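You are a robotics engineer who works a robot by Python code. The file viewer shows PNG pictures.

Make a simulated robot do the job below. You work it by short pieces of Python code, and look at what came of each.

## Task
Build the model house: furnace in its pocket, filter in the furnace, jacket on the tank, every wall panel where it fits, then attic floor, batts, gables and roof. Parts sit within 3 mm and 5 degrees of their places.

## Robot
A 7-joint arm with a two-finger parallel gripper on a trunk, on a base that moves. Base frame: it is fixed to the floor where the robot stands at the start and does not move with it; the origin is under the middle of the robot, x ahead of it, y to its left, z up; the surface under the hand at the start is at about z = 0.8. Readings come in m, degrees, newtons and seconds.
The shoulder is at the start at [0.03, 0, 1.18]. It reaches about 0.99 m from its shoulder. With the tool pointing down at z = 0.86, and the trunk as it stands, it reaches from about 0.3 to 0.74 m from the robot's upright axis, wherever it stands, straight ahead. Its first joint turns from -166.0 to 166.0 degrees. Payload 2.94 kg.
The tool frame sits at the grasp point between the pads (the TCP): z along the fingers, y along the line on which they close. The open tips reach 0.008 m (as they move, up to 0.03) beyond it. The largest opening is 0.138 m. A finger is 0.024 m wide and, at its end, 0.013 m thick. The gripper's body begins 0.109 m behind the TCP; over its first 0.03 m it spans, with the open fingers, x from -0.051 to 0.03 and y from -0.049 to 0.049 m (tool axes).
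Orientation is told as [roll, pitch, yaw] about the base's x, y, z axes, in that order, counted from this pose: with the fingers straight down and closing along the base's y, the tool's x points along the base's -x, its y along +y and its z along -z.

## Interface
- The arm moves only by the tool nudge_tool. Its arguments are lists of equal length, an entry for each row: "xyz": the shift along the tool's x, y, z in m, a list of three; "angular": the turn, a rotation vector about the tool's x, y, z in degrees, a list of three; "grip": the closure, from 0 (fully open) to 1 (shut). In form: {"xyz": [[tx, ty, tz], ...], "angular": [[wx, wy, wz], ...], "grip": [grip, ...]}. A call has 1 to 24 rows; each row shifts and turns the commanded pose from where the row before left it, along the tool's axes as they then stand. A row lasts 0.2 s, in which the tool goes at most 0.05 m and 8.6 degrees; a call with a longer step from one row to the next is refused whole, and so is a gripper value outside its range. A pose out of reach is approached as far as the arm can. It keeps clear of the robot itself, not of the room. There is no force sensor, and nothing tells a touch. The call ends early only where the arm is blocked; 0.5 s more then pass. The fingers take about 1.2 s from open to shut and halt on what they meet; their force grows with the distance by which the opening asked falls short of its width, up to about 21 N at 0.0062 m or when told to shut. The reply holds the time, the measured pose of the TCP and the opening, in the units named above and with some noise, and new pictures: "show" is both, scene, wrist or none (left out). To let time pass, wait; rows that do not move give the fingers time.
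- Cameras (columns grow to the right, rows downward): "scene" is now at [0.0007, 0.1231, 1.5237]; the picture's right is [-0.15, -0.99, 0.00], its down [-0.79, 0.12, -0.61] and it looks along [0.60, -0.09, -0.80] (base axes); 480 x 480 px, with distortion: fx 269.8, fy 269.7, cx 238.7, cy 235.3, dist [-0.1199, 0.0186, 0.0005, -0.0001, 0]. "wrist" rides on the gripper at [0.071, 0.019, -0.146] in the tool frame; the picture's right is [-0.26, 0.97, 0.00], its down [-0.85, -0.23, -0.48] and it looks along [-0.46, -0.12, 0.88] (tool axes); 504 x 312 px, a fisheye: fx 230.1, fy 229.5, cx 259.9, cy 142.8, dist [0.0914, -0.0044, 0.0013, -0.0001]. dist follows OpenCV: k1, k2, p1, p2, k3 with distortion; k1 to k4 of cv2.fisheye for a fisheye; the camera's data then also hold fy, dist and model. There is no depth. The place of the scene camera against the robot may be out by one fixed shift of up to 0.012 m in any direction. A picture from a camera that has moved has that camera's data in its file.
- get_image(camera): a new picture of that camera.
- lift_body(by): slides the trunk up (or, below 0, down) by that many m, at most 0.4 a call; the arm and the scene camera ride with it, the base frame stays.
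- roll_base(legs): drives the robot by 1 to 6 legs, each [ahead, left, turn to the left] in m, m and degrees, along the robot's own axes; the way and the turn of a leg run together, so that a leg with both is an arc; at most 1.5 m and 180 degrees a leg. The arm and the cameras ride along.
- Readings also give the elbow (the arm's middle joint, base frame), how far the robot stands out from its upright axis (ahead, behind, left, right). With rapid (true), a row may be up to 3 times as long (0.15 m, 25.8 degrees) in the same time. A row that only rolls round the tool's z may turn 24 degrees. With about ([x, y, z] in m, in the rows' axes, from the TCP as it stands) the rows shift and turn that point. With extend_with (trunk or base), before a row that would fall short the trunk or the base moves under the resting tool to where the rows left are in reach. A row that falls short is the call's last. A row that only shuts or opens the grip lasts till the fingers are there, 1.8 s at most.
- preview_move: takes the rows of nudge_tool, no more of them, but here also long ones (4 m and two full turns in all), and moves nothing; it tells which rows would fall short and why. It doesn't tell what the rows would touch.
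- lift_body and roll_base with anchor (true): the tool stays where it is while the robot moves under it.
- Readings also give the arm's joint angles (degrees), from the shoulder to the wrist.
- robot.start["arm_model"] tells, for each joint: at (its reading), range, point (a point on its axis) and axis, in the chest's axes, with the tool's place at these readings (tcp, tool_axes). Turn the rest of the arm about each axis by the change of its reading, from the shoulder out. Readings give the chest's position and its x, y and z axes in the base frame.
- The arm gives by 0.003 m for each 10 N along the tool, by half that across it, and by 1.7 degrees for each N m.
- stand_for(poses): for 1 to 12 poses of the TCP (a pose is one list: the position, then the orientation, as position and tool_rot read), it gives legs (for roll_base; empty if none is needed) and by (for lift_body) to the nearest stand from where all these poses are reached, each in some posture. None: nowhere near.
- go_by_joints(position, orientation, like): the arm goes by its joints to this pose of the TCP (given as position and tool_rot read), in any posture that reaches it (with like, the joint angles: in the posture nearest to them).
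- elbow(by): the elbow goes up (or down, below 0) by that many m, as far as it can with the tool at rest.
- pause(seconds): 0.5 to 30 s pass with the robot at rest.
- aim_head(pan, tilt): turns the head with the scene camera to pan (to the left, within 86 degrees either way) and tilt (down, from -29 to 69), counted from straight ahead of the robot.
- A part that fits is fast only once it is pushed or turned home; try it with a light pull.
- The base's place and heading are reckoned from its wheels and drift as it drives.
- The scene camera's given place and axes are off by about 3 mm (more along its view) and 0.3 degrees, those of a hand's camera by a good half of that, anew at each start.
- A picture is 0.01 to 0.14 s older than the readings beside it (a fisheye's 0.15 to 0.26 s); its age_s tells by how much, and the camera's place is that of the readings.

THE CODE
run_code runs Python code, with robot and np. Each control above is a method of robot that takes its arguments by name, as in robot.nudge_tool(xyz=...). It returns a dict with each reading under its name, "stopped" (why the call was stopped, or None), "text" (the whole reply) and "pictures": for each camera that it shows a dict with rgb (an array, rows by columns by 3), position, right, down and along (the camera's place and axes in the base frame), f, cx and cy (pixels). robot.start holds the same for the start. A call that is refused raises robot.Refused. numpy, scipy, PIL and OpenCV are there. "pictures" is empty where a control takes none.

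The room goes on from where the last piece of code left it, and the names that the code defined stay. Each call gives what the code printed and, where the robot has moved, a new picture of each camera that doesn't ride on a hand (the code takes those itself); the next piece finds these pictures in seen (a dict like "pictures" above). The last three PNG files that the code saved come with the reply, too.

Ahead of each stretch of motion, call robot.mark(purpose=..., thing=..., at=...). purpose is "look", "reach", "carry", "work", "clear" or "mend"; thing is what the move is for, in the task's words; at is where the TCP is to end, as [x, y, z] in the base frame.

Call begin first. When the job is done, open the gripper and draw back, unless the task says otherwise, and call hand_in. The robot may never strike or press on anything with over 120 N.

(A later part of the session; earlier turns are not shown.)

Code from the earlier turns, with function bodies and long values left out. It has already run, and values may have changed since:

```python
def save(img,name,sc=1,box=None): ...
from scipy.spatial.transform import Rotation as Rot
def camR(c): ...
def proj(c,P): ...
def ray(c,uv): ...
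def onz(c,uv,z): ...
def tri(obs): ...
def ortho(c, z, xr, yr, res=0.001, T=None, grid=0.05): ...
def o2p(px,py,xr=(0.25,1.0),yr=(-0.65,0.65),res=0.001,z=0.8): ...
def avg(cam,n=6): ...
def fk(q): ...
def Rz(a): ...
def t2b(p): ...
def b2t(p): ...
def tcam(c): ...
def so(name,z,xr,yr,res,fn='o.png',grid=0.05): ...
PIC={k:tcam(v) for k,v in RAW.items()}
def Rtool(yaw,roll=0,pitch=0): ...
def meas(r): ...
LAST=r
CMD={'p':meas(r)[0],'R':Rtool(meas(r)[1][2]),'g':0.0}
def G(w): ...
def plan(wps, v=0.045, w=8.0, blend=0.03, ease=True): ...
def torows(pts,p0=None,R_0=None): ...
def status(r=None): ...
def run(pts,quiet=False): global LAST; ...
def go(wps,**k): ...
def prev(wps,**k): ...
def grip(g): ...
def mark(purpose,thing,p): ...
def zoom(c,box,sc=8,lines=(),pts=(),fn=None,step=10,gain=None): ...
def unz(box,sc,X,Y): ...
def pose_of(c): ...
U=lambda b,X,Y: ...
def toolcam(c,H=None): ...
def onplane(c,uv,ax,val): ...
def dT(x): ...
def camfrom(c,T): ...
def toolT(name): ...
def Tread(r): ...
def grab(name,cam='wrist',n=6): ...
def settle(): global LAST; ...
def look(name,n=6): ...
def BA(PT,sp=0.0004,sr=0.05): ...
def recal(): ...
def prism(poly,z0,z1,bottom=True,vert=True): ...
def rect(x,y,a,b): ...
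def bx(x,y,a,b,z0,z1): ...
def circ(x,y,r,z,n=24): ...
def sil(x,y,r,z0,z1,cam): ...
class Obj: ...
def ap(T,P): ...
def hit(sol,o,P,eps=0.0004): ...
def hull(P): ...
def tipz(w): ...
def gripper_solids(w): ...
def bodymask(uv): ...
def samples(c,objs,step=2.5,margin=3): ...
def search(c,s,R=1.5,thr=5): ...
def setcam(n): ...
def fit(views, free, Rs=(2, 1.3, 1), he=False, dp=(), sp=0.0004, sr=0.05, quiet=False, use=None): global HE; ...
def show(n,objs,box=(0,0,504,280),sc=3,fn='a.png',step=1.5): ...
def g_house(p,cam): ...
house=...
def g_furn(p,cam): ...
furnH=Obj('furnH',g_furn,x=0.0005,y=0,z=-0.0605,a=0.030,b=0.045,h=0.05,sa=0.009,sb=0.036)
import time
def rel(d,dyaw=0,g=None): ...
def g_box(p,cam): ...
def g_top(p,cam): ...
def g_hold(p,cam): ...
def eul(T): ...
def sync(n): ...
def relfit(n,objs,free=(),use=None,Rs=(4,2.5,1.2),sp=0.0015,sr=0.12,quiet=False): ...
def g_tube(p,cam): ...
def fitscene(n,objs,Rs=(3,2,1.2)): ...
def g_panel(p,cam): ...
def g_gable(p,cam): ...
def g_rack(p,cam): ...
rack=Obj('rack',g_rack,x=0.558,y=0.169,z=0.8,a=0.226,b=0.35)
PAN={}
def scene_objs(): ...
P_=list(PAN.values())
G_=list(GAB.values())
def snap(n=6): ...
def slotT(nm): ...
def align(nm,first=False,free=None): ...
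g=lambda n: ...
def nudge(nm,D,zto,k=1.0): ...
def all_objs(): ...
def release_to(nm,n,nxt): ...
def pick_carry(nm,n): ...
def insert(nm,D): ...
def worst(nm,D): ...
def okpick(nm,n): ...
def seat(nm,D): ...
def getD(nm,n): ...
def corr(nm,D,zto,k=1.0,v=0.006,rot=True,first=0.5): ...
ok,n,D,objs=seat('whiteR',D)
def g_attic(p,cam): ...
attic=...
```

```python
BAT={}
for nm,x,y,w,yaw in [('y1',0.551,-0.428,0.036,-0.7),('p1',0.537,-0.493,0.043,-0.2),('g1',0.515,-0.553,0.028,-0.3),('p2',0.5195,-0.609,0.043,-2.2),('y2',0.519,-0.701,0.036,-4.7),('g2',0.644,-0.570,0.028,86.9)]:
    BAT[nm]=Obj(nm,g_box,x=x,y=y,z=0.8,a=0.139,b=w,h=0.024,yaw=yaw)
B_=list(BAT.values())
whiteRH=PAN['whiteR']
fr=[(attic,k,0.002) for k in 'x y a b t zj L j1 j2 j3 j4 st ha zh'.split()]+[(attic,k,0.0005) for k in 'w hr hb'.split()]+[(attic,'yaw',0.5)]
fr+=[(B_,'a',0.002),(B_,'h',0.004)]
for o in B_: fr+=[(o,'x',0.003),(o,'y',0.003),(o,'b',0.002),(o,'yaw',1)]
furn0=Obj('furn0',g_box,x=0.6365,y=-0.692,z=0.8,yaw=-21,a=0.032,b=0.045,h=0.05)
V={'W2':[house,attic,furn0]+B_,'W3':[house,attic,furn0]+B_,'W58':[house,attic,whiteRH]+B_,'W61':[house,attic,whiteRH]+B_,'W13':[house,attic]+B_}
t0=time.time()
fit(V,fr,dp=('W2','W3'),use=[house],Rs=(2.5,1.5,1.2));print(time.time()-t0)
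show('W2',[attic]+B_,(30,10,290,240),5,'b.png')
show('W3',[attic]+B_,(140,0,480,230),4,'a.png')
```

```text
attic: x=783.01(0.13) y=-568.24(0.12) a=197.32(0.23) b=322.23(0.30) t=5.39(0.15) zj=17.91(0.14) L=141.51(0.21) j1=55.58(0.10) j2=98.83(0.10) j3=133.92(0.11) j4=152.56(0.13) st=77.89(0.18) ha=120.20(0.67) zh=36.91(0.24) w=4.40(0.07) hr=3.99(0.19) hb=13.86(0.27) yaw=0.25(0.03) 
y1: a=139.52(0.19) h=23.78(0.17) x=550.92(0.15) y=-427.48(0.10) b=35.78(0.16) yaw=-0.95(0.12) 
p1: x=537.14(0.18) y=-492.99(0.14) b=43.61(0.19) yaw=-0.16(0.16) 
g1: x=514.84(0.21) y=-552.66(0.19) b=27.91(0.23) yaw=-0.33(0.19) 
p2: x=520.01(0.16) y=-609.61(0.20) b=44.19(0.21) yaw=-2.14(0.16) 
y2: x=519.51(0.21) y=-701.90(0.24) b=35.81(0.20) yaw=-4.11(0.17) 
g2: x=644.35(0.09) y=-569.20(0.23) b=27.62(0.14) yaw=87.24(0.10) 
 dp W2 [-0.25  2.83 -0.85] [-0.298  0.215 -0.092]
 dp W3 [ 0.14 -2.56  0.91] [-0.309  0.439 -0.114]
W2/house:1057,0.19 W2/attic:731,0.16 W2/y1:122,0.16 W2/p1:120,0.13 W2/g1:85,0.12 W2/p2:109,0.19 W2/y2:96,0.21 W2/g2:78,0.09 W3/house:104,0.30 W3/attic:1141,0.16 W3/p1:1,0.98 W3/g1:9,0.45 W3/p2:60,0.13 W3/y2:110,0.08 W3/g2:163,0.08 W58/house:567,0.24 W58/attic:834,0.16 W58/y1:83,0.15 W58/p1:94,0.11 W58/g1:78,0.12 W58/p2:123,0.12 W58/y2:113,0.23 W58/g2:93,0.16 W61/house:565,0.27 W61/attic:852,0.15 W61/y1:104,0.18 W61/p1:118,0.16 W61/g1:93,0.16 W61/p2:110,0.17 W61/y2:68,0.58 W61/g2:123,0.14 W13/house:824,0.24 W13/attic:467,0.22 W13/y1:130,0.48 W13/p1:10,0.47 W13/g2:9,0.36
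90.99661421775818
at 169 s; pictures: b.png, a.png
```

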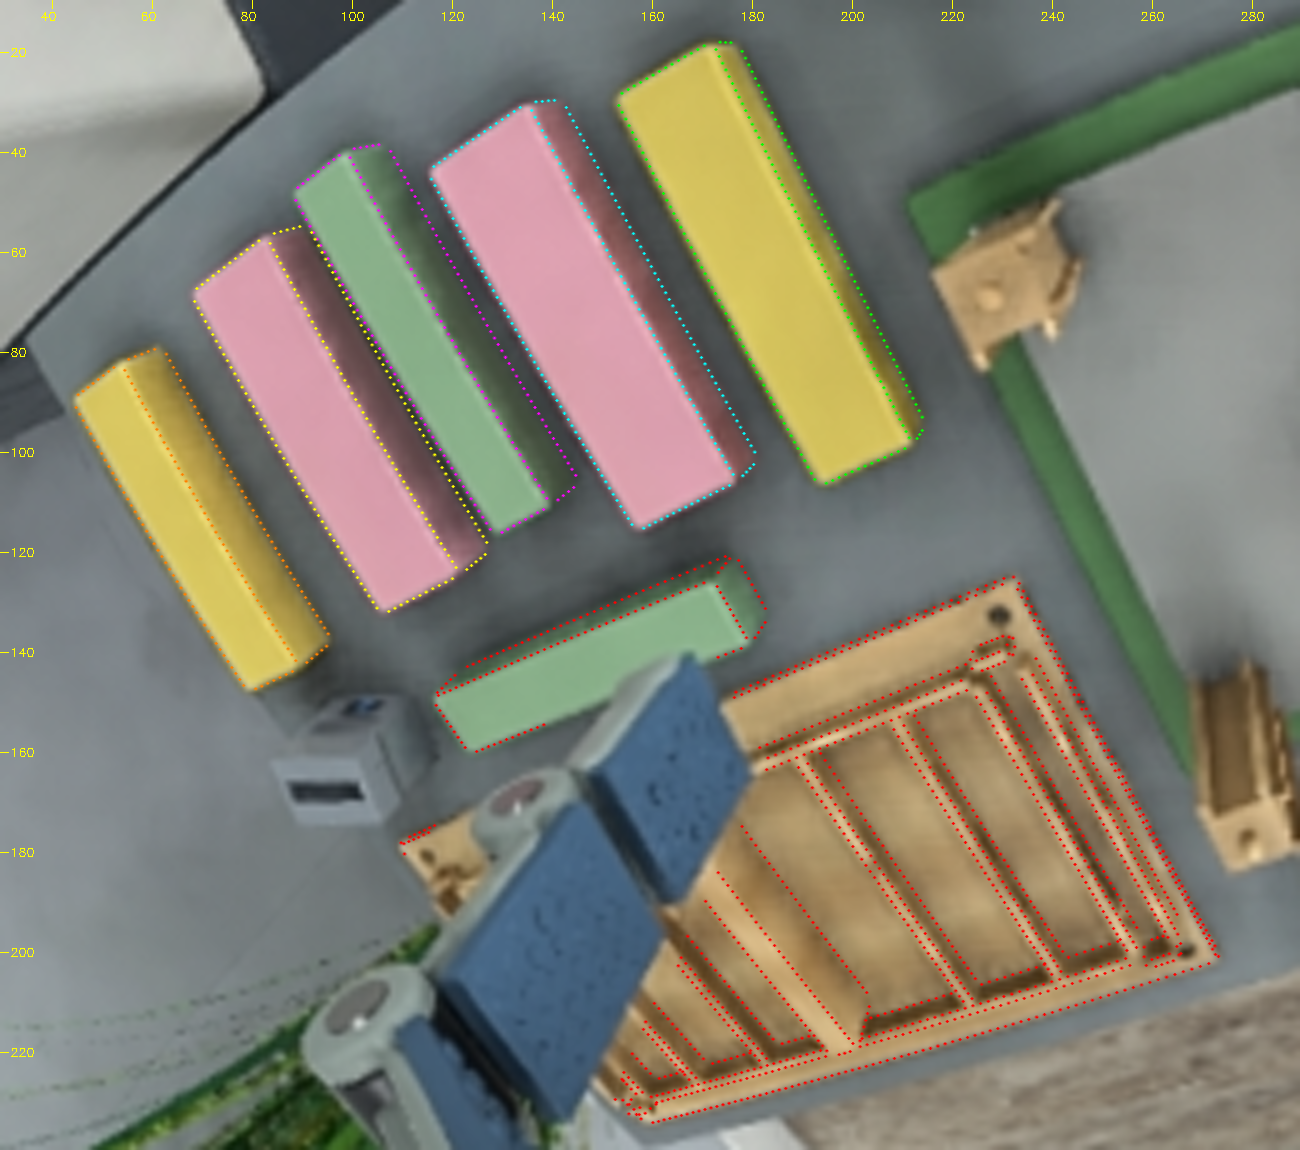

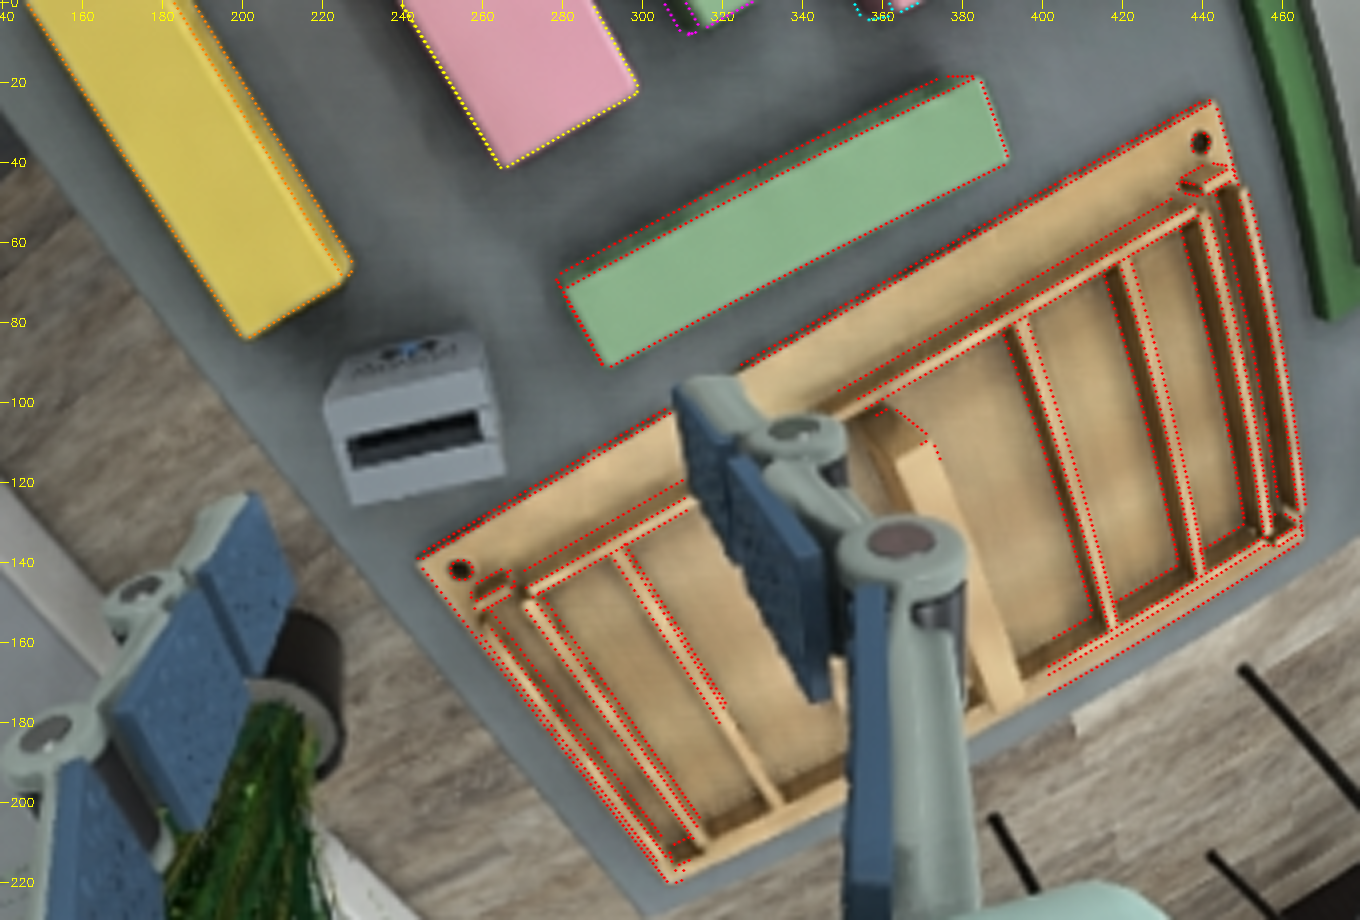

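```python
attic.p.update(t=0.0056,w=0.0042)
for o in B_: o.p.update(a=0.1395,h=0.024,b={'y':0.0358,'p':0.0438,'g':0.0278}[o.name[0]])
a1=tri([(PIC['W1'],(530/3-.33,660/3-.33)),(PIC['W2'],(902/3-.33,660/3-.33))]);print(a1)
a2=tri([(PIC['W1'],(910/3-.33,588/3-.33)),(PIC['W53'],unz((80,0),4,852,867))]);print(a2)
a3=tri([(PIC['W1'],(545/3-.33,555/3-.33)),(PIC['W2'],(873/3-.33,537/3-.33))]);print(a3)
a4=tri([(PIC['W1'],(535/3-.33,615/3-.33)),(PIC['W2'],(886/3-.33,598/3-.33))]);print(a4)
def g_sign(p,cam):
    b=p['b']/2;top=np.array([p['d'],0,p['h']]);E=[]
    for s in(-1,1): E.append([[0,s*b,0],top+[0,s*b,0]])
    for k in(0,p['k']/p['h'],1): E.append([top*k+[0,-b,0],top*k+[0,b,0]])
    return np.array(E),[hull([(x,y,z) for y in(-b,b) for x,z in((0,0),(p['d'],p['h']),(2*p['d'],0))])]
sign=Obj('sign',g_sign,x=a3[0][0],y=(a1[0][1]+a2[0][1])/2,z=0.8,b=abs(a1[0][1]-a2[0][1]),d=a1[0][0]-a3[0][0],h=a1[0][2]-0.8,k=a4[0][2]-0.8)
def g_hold(p,cam): return prism(rect(0,0,p['a'],p['b']),0,p['h'],False,False),[bx(s*0.0065,0,0.004,0.052,0,0.014) for s in(-1,1)]
holder=Obj('holder',g_hold,x=0.478,y=-0.2016,z=0.8,a=0.030,b=0.052,h=0.004)
fit({'W1':[house,sign,holder],'W2':[house,sign],'W6':[house,furnH,sign],'W10':[house,sign,holder],'W19':[house,sign,holder],'W26':[house,sign,holder],'W41':[house,sign],'W46':[house,sign],'W14':[house,sign,holder]},[(sign,k,0.004) for k in 'x y b d h k'.split()]+[(sign,'yaw',1)]+[(holder,k,0.002) for k in 'x y a b h'.split()]+[(holder,'yaw',1)],Rs=(3,2,1.2))
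show('W1',[house,sign,holder],(140,0,320,230),5,'a.png')
prev([(CMD['p']+[0,0,0.05],None,None),((0.783,-0.568,0.93),0.25,None),((0.783,-0.568,0.84),None,None),((0.783,-0.568,0.98),None,None)])
```

```text
(array([ 0.85814114, -0.35138663,  0.89756549]), [array([-0. ,  0.6]), array([-0.1, -0.8])])
(array([ 0.8601214 , -0.05312831,  0.89618822]), [array([0.1, 0.1]), array([-0.2, -0.1])])
(array([ 0.82797421, -0.34948691,  0.80795423]), [array([0.1, 2. ]), array([-0.5, -2.6])])
(array([ 0.84405366, -0.35155437,  0.85868424]), [array([0. , 0.1]), array([-0. , -0.2])])
sign: x=826.49(0.12) y=-202.06(0.17) b=300.45(0.34) d=30.08(0.24) h=99.38(0.21) k=58.27(0.16) yaw=-0.14(0.04) 
holder: x=477.88(0.25) y=-201.70(0.27) a=31.91(0.28) b=51.80(0.47) h=5.48(0.54) yaw=0.03(0.48) 
W1/sign:165,0.21 W1/holder:29,0.08 W2/sign:91,0.11 W6/sign:50,0.55 W10/sign:267,0.06 W10/holder:25,0.23 W19/sign:249,0.16 W19/holder:40,0.15 W26/sign:167,0.13 W26/holder:34,0.21 W41/sign:88,0.41 W46/sign:143,0.38 W14/sign:158,0.09 W14/holder:38,0.14
13 rows
every row is in reach
at 169 s; pictures: scene, a.png
```

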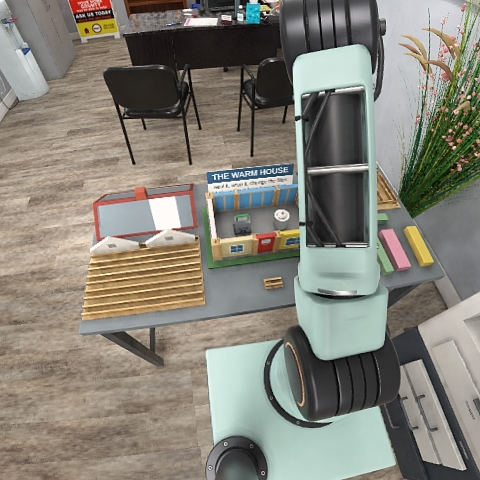

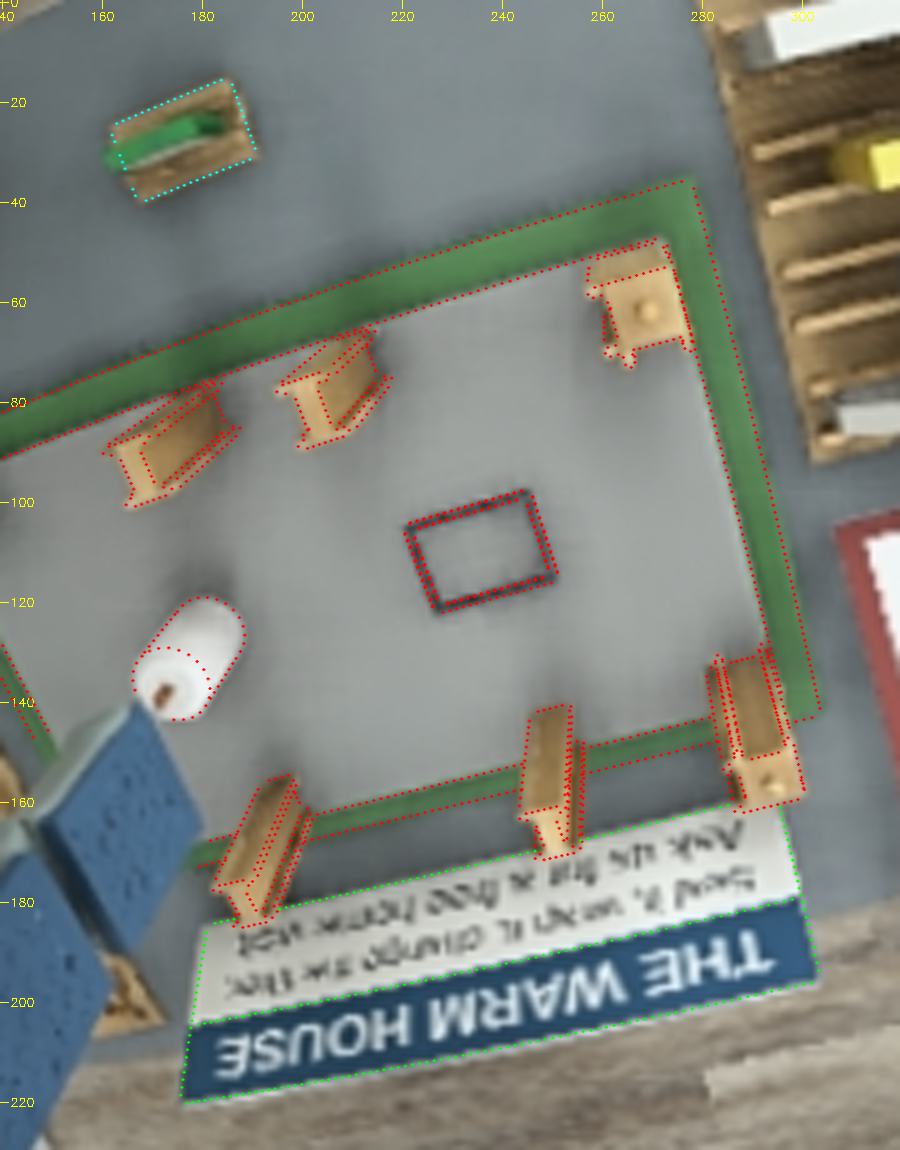

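```python
release_to('whiteR',n,None)
mark('reach','attic floor',(0.783,-0.568,0.841))
up=CMD['p'].copy();up[2]=0.965
go([(up,None,None),((0.783,-0.568,0.945),0,G(0.036)),((0.783,-0.568,0.885),None,None)],blend=0.03)
n=snap()
objs=[house,attic,sign]+B_+P_
fit({n:objs},[],dp=(n,),use=[attic]+B_+[house],sp=0.002,sr=0.12,Rs=(4,2.5,1.5,1.2))
print(np.round(PIC[n]['T'][:3,3],4),eul(PIC[n]['T']))
show(n,objs,(0,0,504,280),3,'a.png')
```

```text
t 169.8 p [ 0.6685 -0.3499  0.9086] err_mm [0.9 1.8 2.7] rot [-0.1  0.  -0.3] cmd [ 0.    0.   -0.37] w 0.0284 q [-1.0, 42.9, -27.5, 102.9, 28.2, 41.2, -42.6] trunk [-0.4, 0.054] stop None
t 172.3 p [ 0.7831 -0.5685  0.8846] err_mm [ 0.1 -0.5 -0.4] rot [-0.2  0.   0.2] cmd [0. 0. 0.] w 0.0362 q [26.1, 77.1, -26.4, 33.0, 26.8, 73.2, -41.9] trunk [-0.4, 0.054] stop None
W62 T [ 0.7838 -0.5678  0.8841] [-0.08  0.    0.13] read-pic [ 0.38 -0.43 -0.68  0.12 -0.1  -0.07] w 0.0362

 dp W62 [ 0.31 -0.8  -0.55] [-0.038  0.037 -0.054]
W62/house:92,0.31 W62/attic:1812,0.23
[ 0.7835 -0.5686  0.8847] [-0.03797395  0.04207246  0.18378407]
at 173 s; pictures: scene, a.png
```

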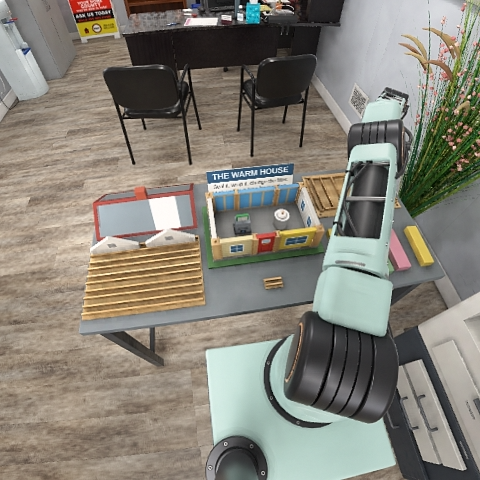

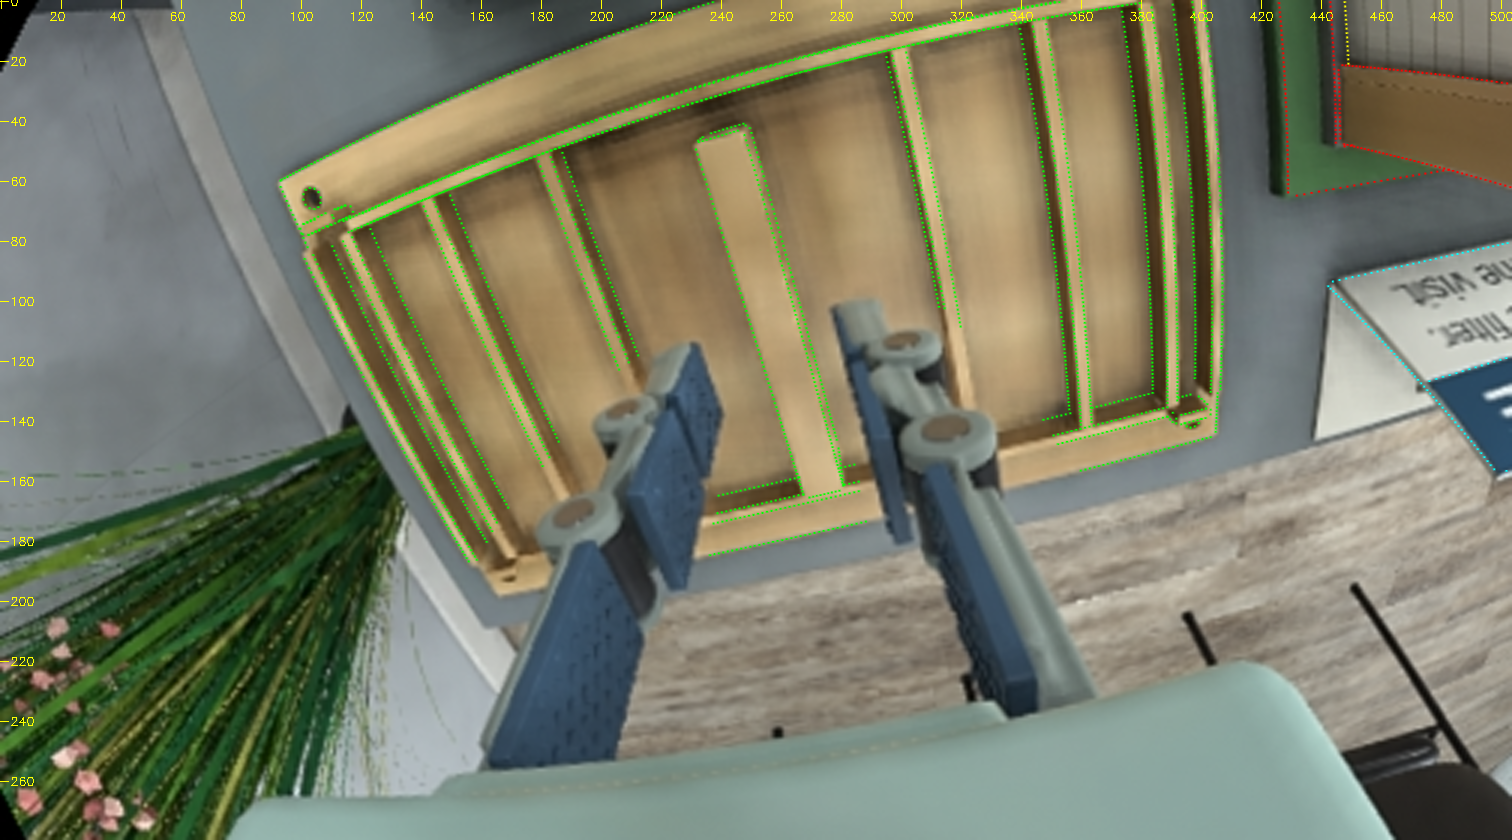

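```python
sync(n)
go([((0.783,-0.5682,0.865),None,G(0.030)),((0.783,-0.5682,0.840),None,None)],v=0.022)
grip(G(0.002))
assert 0.012<LAST['width']<0.016
hp=house.T()[:3,3]
mark('carry','attic floor',(hp[0],hp[1],0.939))
go([((0.783,-0.5682,0.978),None,None),((hp[0],hp[1],0.978),-0.3,None),((hp[0],hp[1],0.958),None,None)],blend=0.025,v=0.035)
attic.held=True;attic.p.update(x=0,y=0,z=-0.040,yaw=0.05,roll=0,pitch=0)
n=snap();grab('S63','scene')
objs=[house,attic,sign,rack,holder]+G_+B_+P_
show(n,objs,(0,0,504,280),3,'a.png')
```

```text
t 173.8 p [ 0.7834 -0.5659  0.8418] err_mm [0.4 2.3 1.8] rot [-0.2 -0.1  0.2] cmd [0. 0. 0.] w 0.0303 q [26.6, 81.3, -25.5, 31.4, 26.9, 70.3, -41.5] trunk [-0.4, 0.054] stop None
t 174.6 p [ 0.7836 -0.5658  0.8417] err_mm [0.6 2.4 1.7] rot [-0.2 -0.1  0.2] cmd [0. 0. 0.] w 0.014 q [26.6, 81.3, -25.5, 31.4, 26.9, 70.2, -41.5] trunk [-0.4, 0.054] stop None
t 178.5 p [ 0.6655 -0.199   0.9598] err_mm [-2.   2.8  1.8] rot [0.4 0.2 0. ] cmd [ 0.   0.  -0.3] w 0.014 q [-21.5, 33.3, -30.0, 109.5, 23.8, 43.7, -23.0] trunk [-0.4, 0.054] stop None
W63 T [ 0.6666 -0.2002  0.9592] [ 0.32  0.3  -0.01] read-pic [ 0.31  1.04 -0.08  0.13 -0.   -0.21] w 0.014
at 179 s; pictures: scene, a.png
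```

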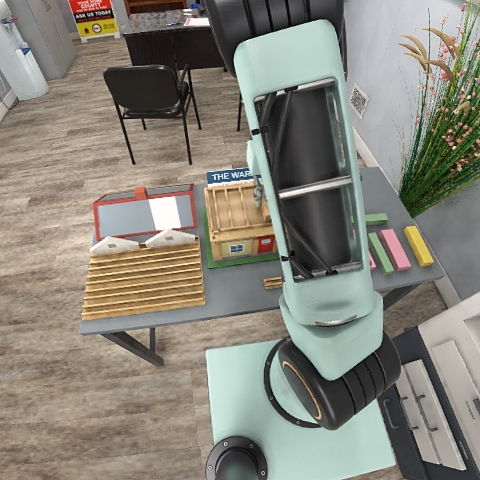

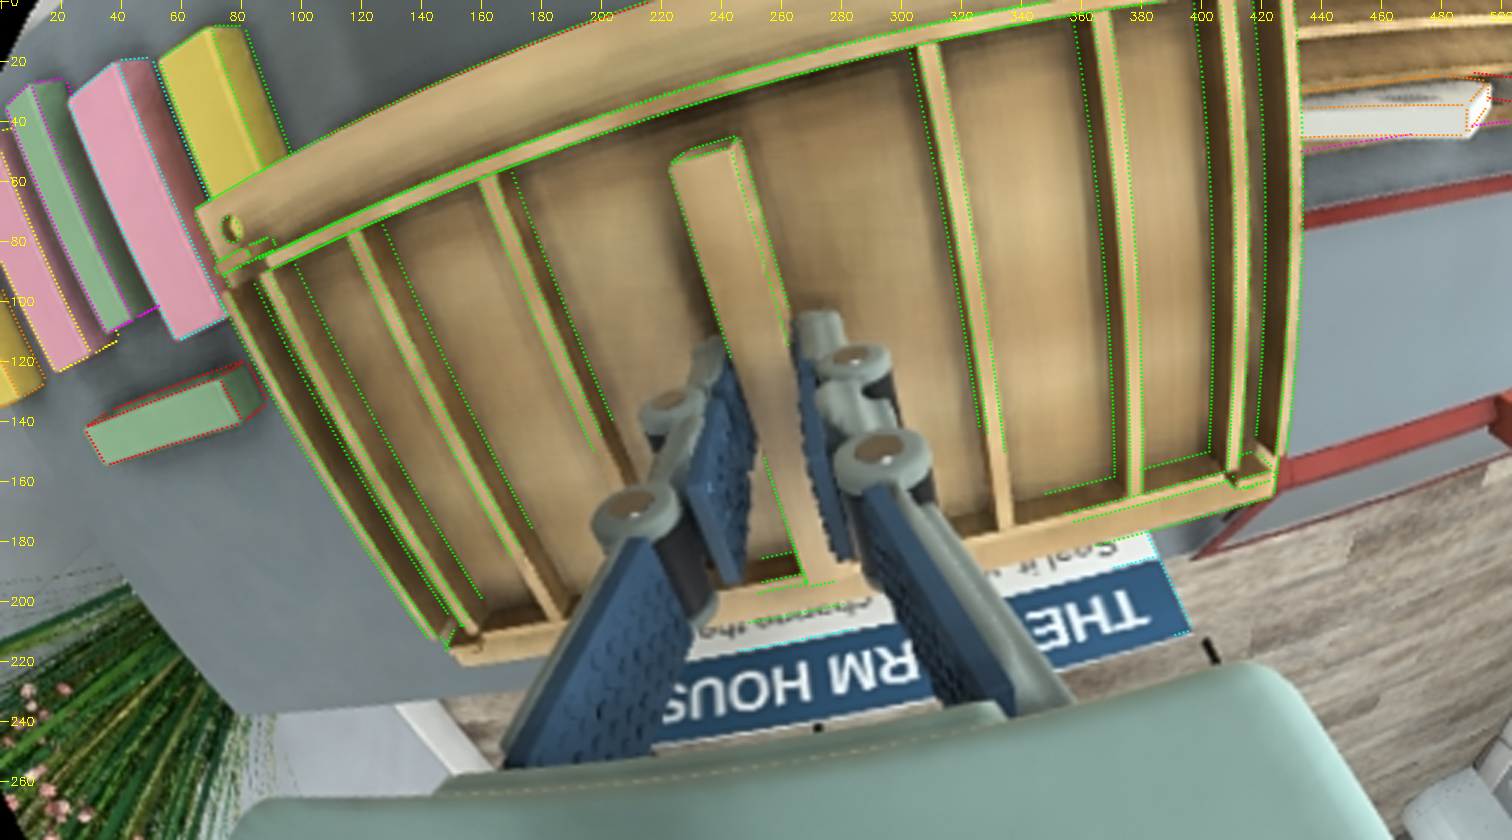

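```python
AF=[(attic,'x',0.002),(attic,'y',0.001),(attic,'z',0.002),(attic,'yaw',0.3),(attic,'roll',0.5),(attic,'pitch',0.5)]
LM=[sign,rack,holder]+G_+B_
relfit(n,objs,AF,use=LM,sp=0.0012,sr=0.1)
def atticD(n):
    T=house.T().copy();T[2,3]+=0.08;D=np.linalg.inv(T)@attic.world(PIC[n]['T']);print('attic off mm',np.round(D[:3,3]*1e3,2),'deg',np.round(Rot.from_matrix(D[:3,:3]).as_euler('xyz',degrees=True),2));return D
D=atticD(n)
zoom(PIC['W1'],(295,60,470,190),8,fn='a.png')
zoom(PIC['W25'],(0,50,180,290),6,fn='b.png')
zoom(PIC['W53'],(290,40,504,200),7,fn='c.png')
```

```text
attic: x=-0.04(0.03) y=-0.11(0.04) z=-40.63(0.05) yaw=0.03(0.02) roll=0.08(0.03) pitch=-0.10(0.06) 
 dp W63 [0.71 0.42 1.21] [ 0.057 -0.051 -0.079]
W63/attic:1996,0.25 W63/sign:37,0.24 W63/rack:17,0.41 W63/gabR:84,0.14 W63/gabL:6,0.28 W63/y1:70,0.22 W63/p1:115,0.09 W63/g1:88,0.12 W63/p2:52,0.11 W63/y2:18,0.57 W63/g2:84,0.11
attic off mm [-1.84  2.07 18.54] deg [0.35 0.15 0.23]
at 179 s; pictures: a.png, b.png, c.png
```

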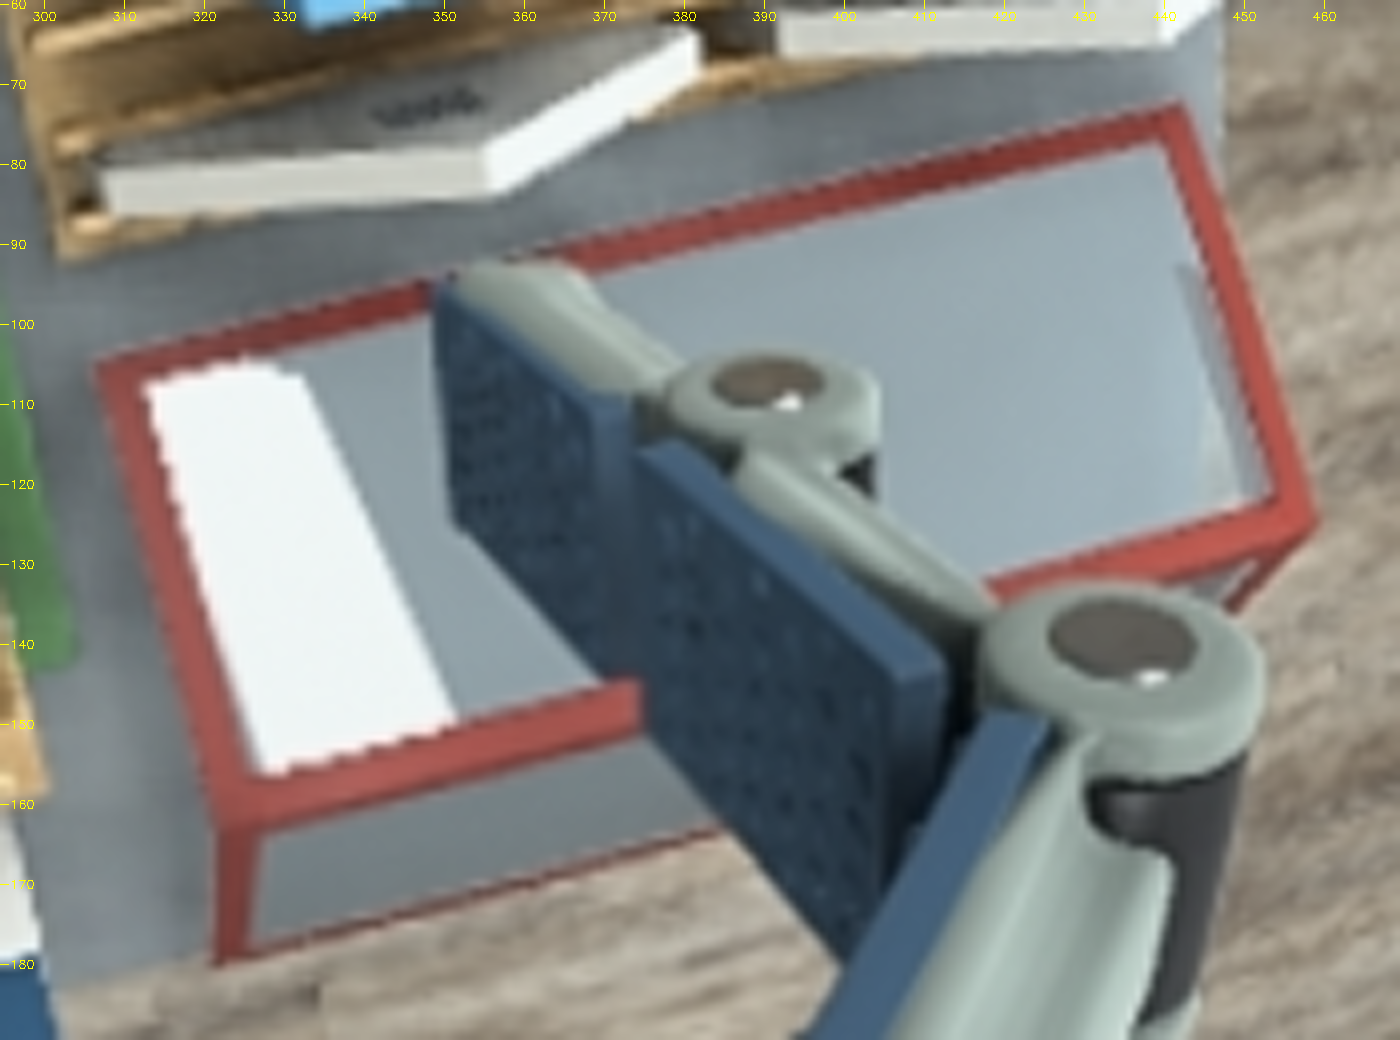

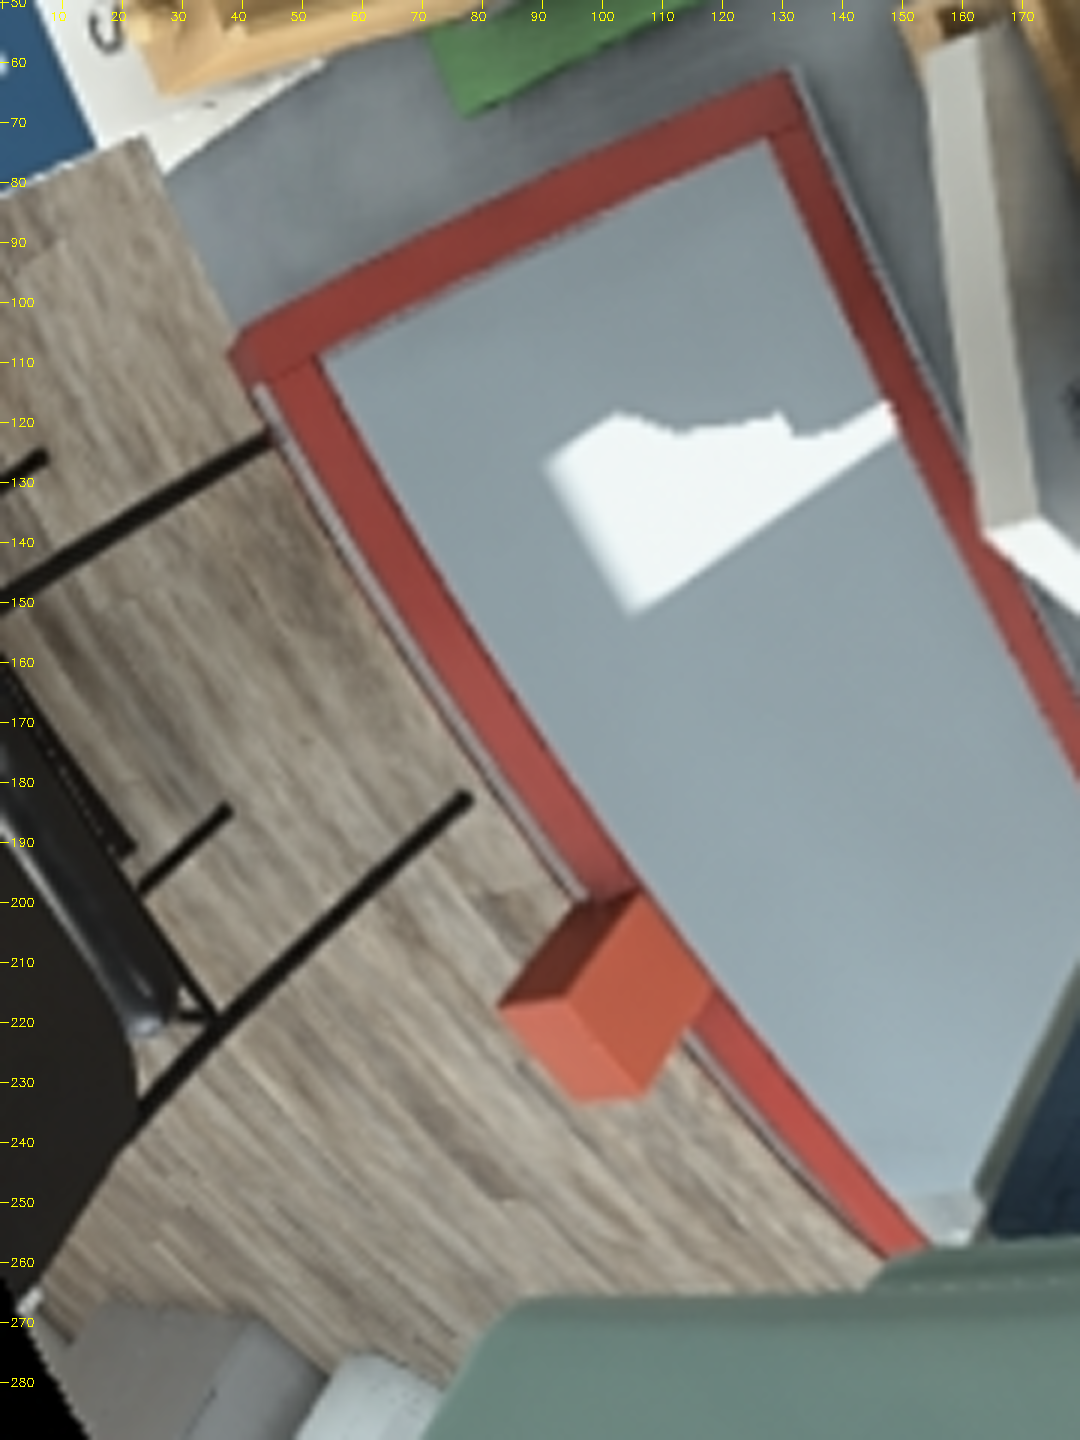

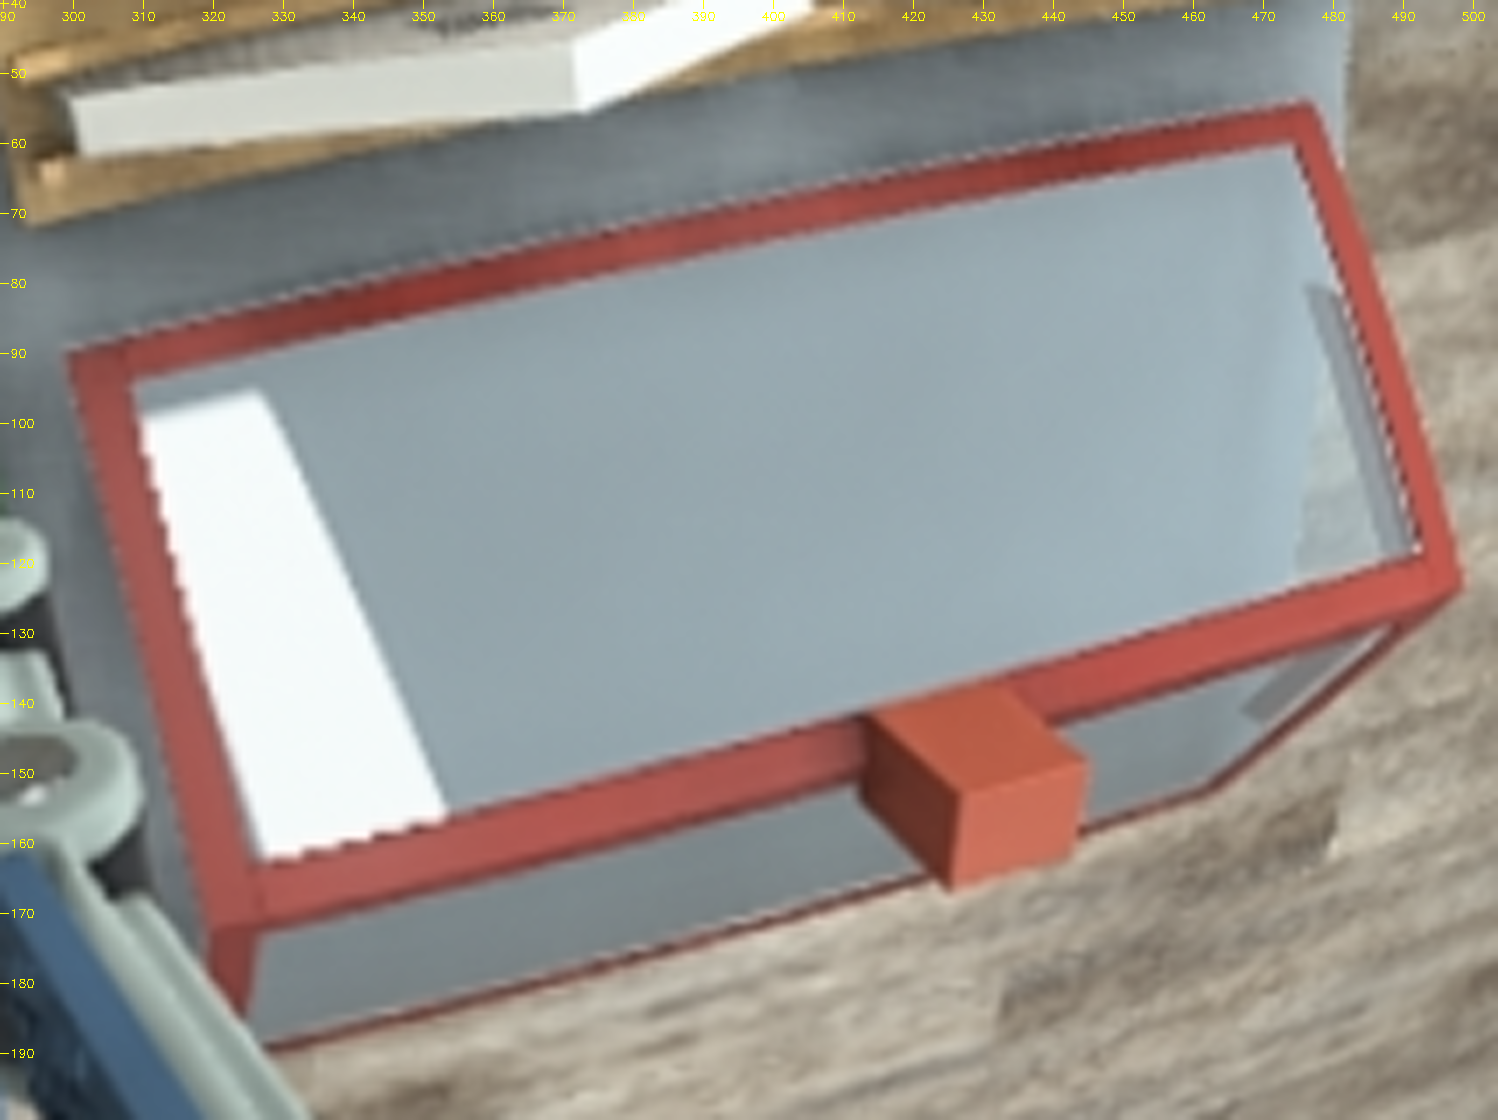

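```python
for k,o in dict(FR={'W1':(306.3,104.7),'W53':(299,90),'W25':(131.5,61)},FL={'W1':(442.3,72.2),'W53':(476.8,53.8)},RR={'W1':(321.5,163.3),'W53':(319.3,172.3)},RL={'W1':(459.5,124.5),'W53':(498.6,123)},c1={'W53':(426.7,152.7),'W25':(94,218.3)},c2={'W53':(445,148.3),'W25':(106.5,232.7)},c3={'W53':(442.5,161.7),'W25':(96,233.5)},c4={'W53':(425.3,166.5),'W25':(82.3,216.7)}).items():
    p,res=tri([(PIC[m],uv) for m,uv in o.items()]);print(k,np.round(p,4),res)
print(onz(PIC['W1'],(321,180.3),0.803))
```

```text
FR [ 7.024e-01 -6.000e-04  8.024e-01] [array([-0.,  0.]), array([-0.2, -0.1]), array([-0. ,  0.3])]
FL [0.7014 0.3282 0.8051] [array([0.1, 0.1]), array([-0.1, -0.1])]
RR [ 0.8052 -0.0011  0.8749] [array([ 0.1, -0. ]), array([-0.2, -0. ])]
RL [0.8078 0.3334 0.87  ] [array([0. , 0.4]), array([-0. , -0.5])]
c1 [0.7927 0.1487 0.9084] [array([1.2, 0.1]), array([-0.3, -1.2])]
c2 [0.7945 0.1789 0.9075] [array([0.1, 0. ]), array([-0. , -0.1])]
c3 [0.8201 0.1812 0.9048] [array([0.2, 0. ]), array([-0. , -0.2])]
c4 [0.8168 0.1479 0.9067] [array([-0.5, -0.1]), array([0.1, 0.6])]
[ 9.09388157e-01 -8.70899748e-04  8.03000000e-01]
at 179 s; pictures: none, as the robot has not moved
```

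```python
def g_roof(p,cam):
    a,b,ze,zr=p['a']/2,p['b']/2,p['ze'],p['zr'];fw=p['fw'];L=np.hypot(a,zr-ze);k=fw/L;E=[];S=[]
    pt=lambda s,t,y:[s*a*t,y,zr+(ze-zr)*t]
    for s in(-1,1):
        if s*cam[0]*(zr-ze)/a+(cam[2]-zr)<0.01 and False: continue
        for t0,t1,bb in((0,1,b),(p['fr']/L,1-p['fe']/L,b-fw)):
            c4=[pt(s,t0,-bb),pt(s,t1,-bb),pt(s,t1,bb),pt(s,t0,bb)]
            for i in range(4):
                if t0==0 and i==3: continue
                E.append([c4[i],c4[(i+1)%4]])
        for t0,t1,y0,y1 in((0,1,-b,-b+fw),(0,1,b-fw,b),(0,k,-b,b),(1-k,1,-b,b)):
            P=np.array([pt(s,t,y) for t in(t0,t1) for y in(y0,y1)]);S.append(hull(np.r_[P,P-[0,0,0.004]]))
    zc=zr-(zr-ze)*p['ca']/2/a
    E=np.concatenate([np.array(E),prism(rect(0,0,p['ca'],p['cb']),zc,p['zc'],bottom=False)]);S.append(bx(0,0,p['ca'],p['cb'],zc,p['zc']))
    return E,S
_g_roof=g_roof;_rc={}
def g_roof(p,cam):
    key=tuple(round(p[k],9) for k in('a','b','ze','zr','fw','fr','fe','ca','cb','zc'))
    if key not in _rc: _rc[key]=_g_roof(p,cam)
    return _rc[key]
roof=Obj('roof',g_roof,x=0.806,y=0.1645,z=0.8,a=0.207,b=0.331,ze=0.004,zr=0.073,fw=0.011,fr=0.011,fe=0.010,ca=0.025,cb=0.031,zc=0.107)
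RV={m:[roof]+G_+[house] for m in('W1','W25','W35','W40','W52','W53','W56')}
t0=time.time()
fit(RV,[(roof,k,0.003) for k in 'x y a b ze zr fw fr fe ca cb zc'.split()]+[(roof,'yaw',0.5)],Rs=(3,2,1.2));print(time.time()-t0)
show('W53',[roof],(290,40,504,200),7,'a.png');show('W40',[roof],(0,20,260,270),5,'b.png')
objs=[house,attic,sign,rack,holder,roof]+G_+B_+P_;LM=[sign,rack,holder,roof]+G_+B_
relfit(n,objs,AF,use=LM,sp=0.0012,sr=0.1);D=atticD(n)
```

```text
roof: x=805.83(0.17) y=163.40(0.08) a=207.68(0.20) b=329.67(0.23) ze=3.93(0.21) zr=74.53(0.18) fw=12.06(0.13) fr=11.88(0.10) fe=9.75(0.09) ca=23.66(0.31) cb=31.04(0.19) zc=106.83(0.18) yaw=0.04(0.03) 
W1/roof:251,0.19 W25/roof:389,0.21 W35/roof:531,0.30 W40/roof:380,0.23 W52/roof:525,0.19 W53/roof:473,0.21 W56/roof:367,0.20
2.8623788356781006
attic: x=-0.04(0.03) y=-0.12(0.04) z=-40.64(0.05) yaw=0.03(0.02) roll=0.08(0.03) pitch=-0.11(0.06) 
 dp W63 [0.75 0.45 1.15] [ 0.056 -0.068 -0.079]
W63/attic:2001,0.25 W63/sign:36,0.22 W63/rack:17,0.40 W63/roof:208,0.17 W63/gabR:84,0.14 W63/gabL:6,0.28 W63/y1:70,0.20 W63/p1:115,0.08 W63/g1:88,0.11 W63/p2:52,0.11 W63/y2:18,0.57 W63/g2:83,0.12
attic off mm [-1.87  2.1  18.59] deg [0.35 0.13 0.24]
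at 179 s; pictures: a.png, b.png
```

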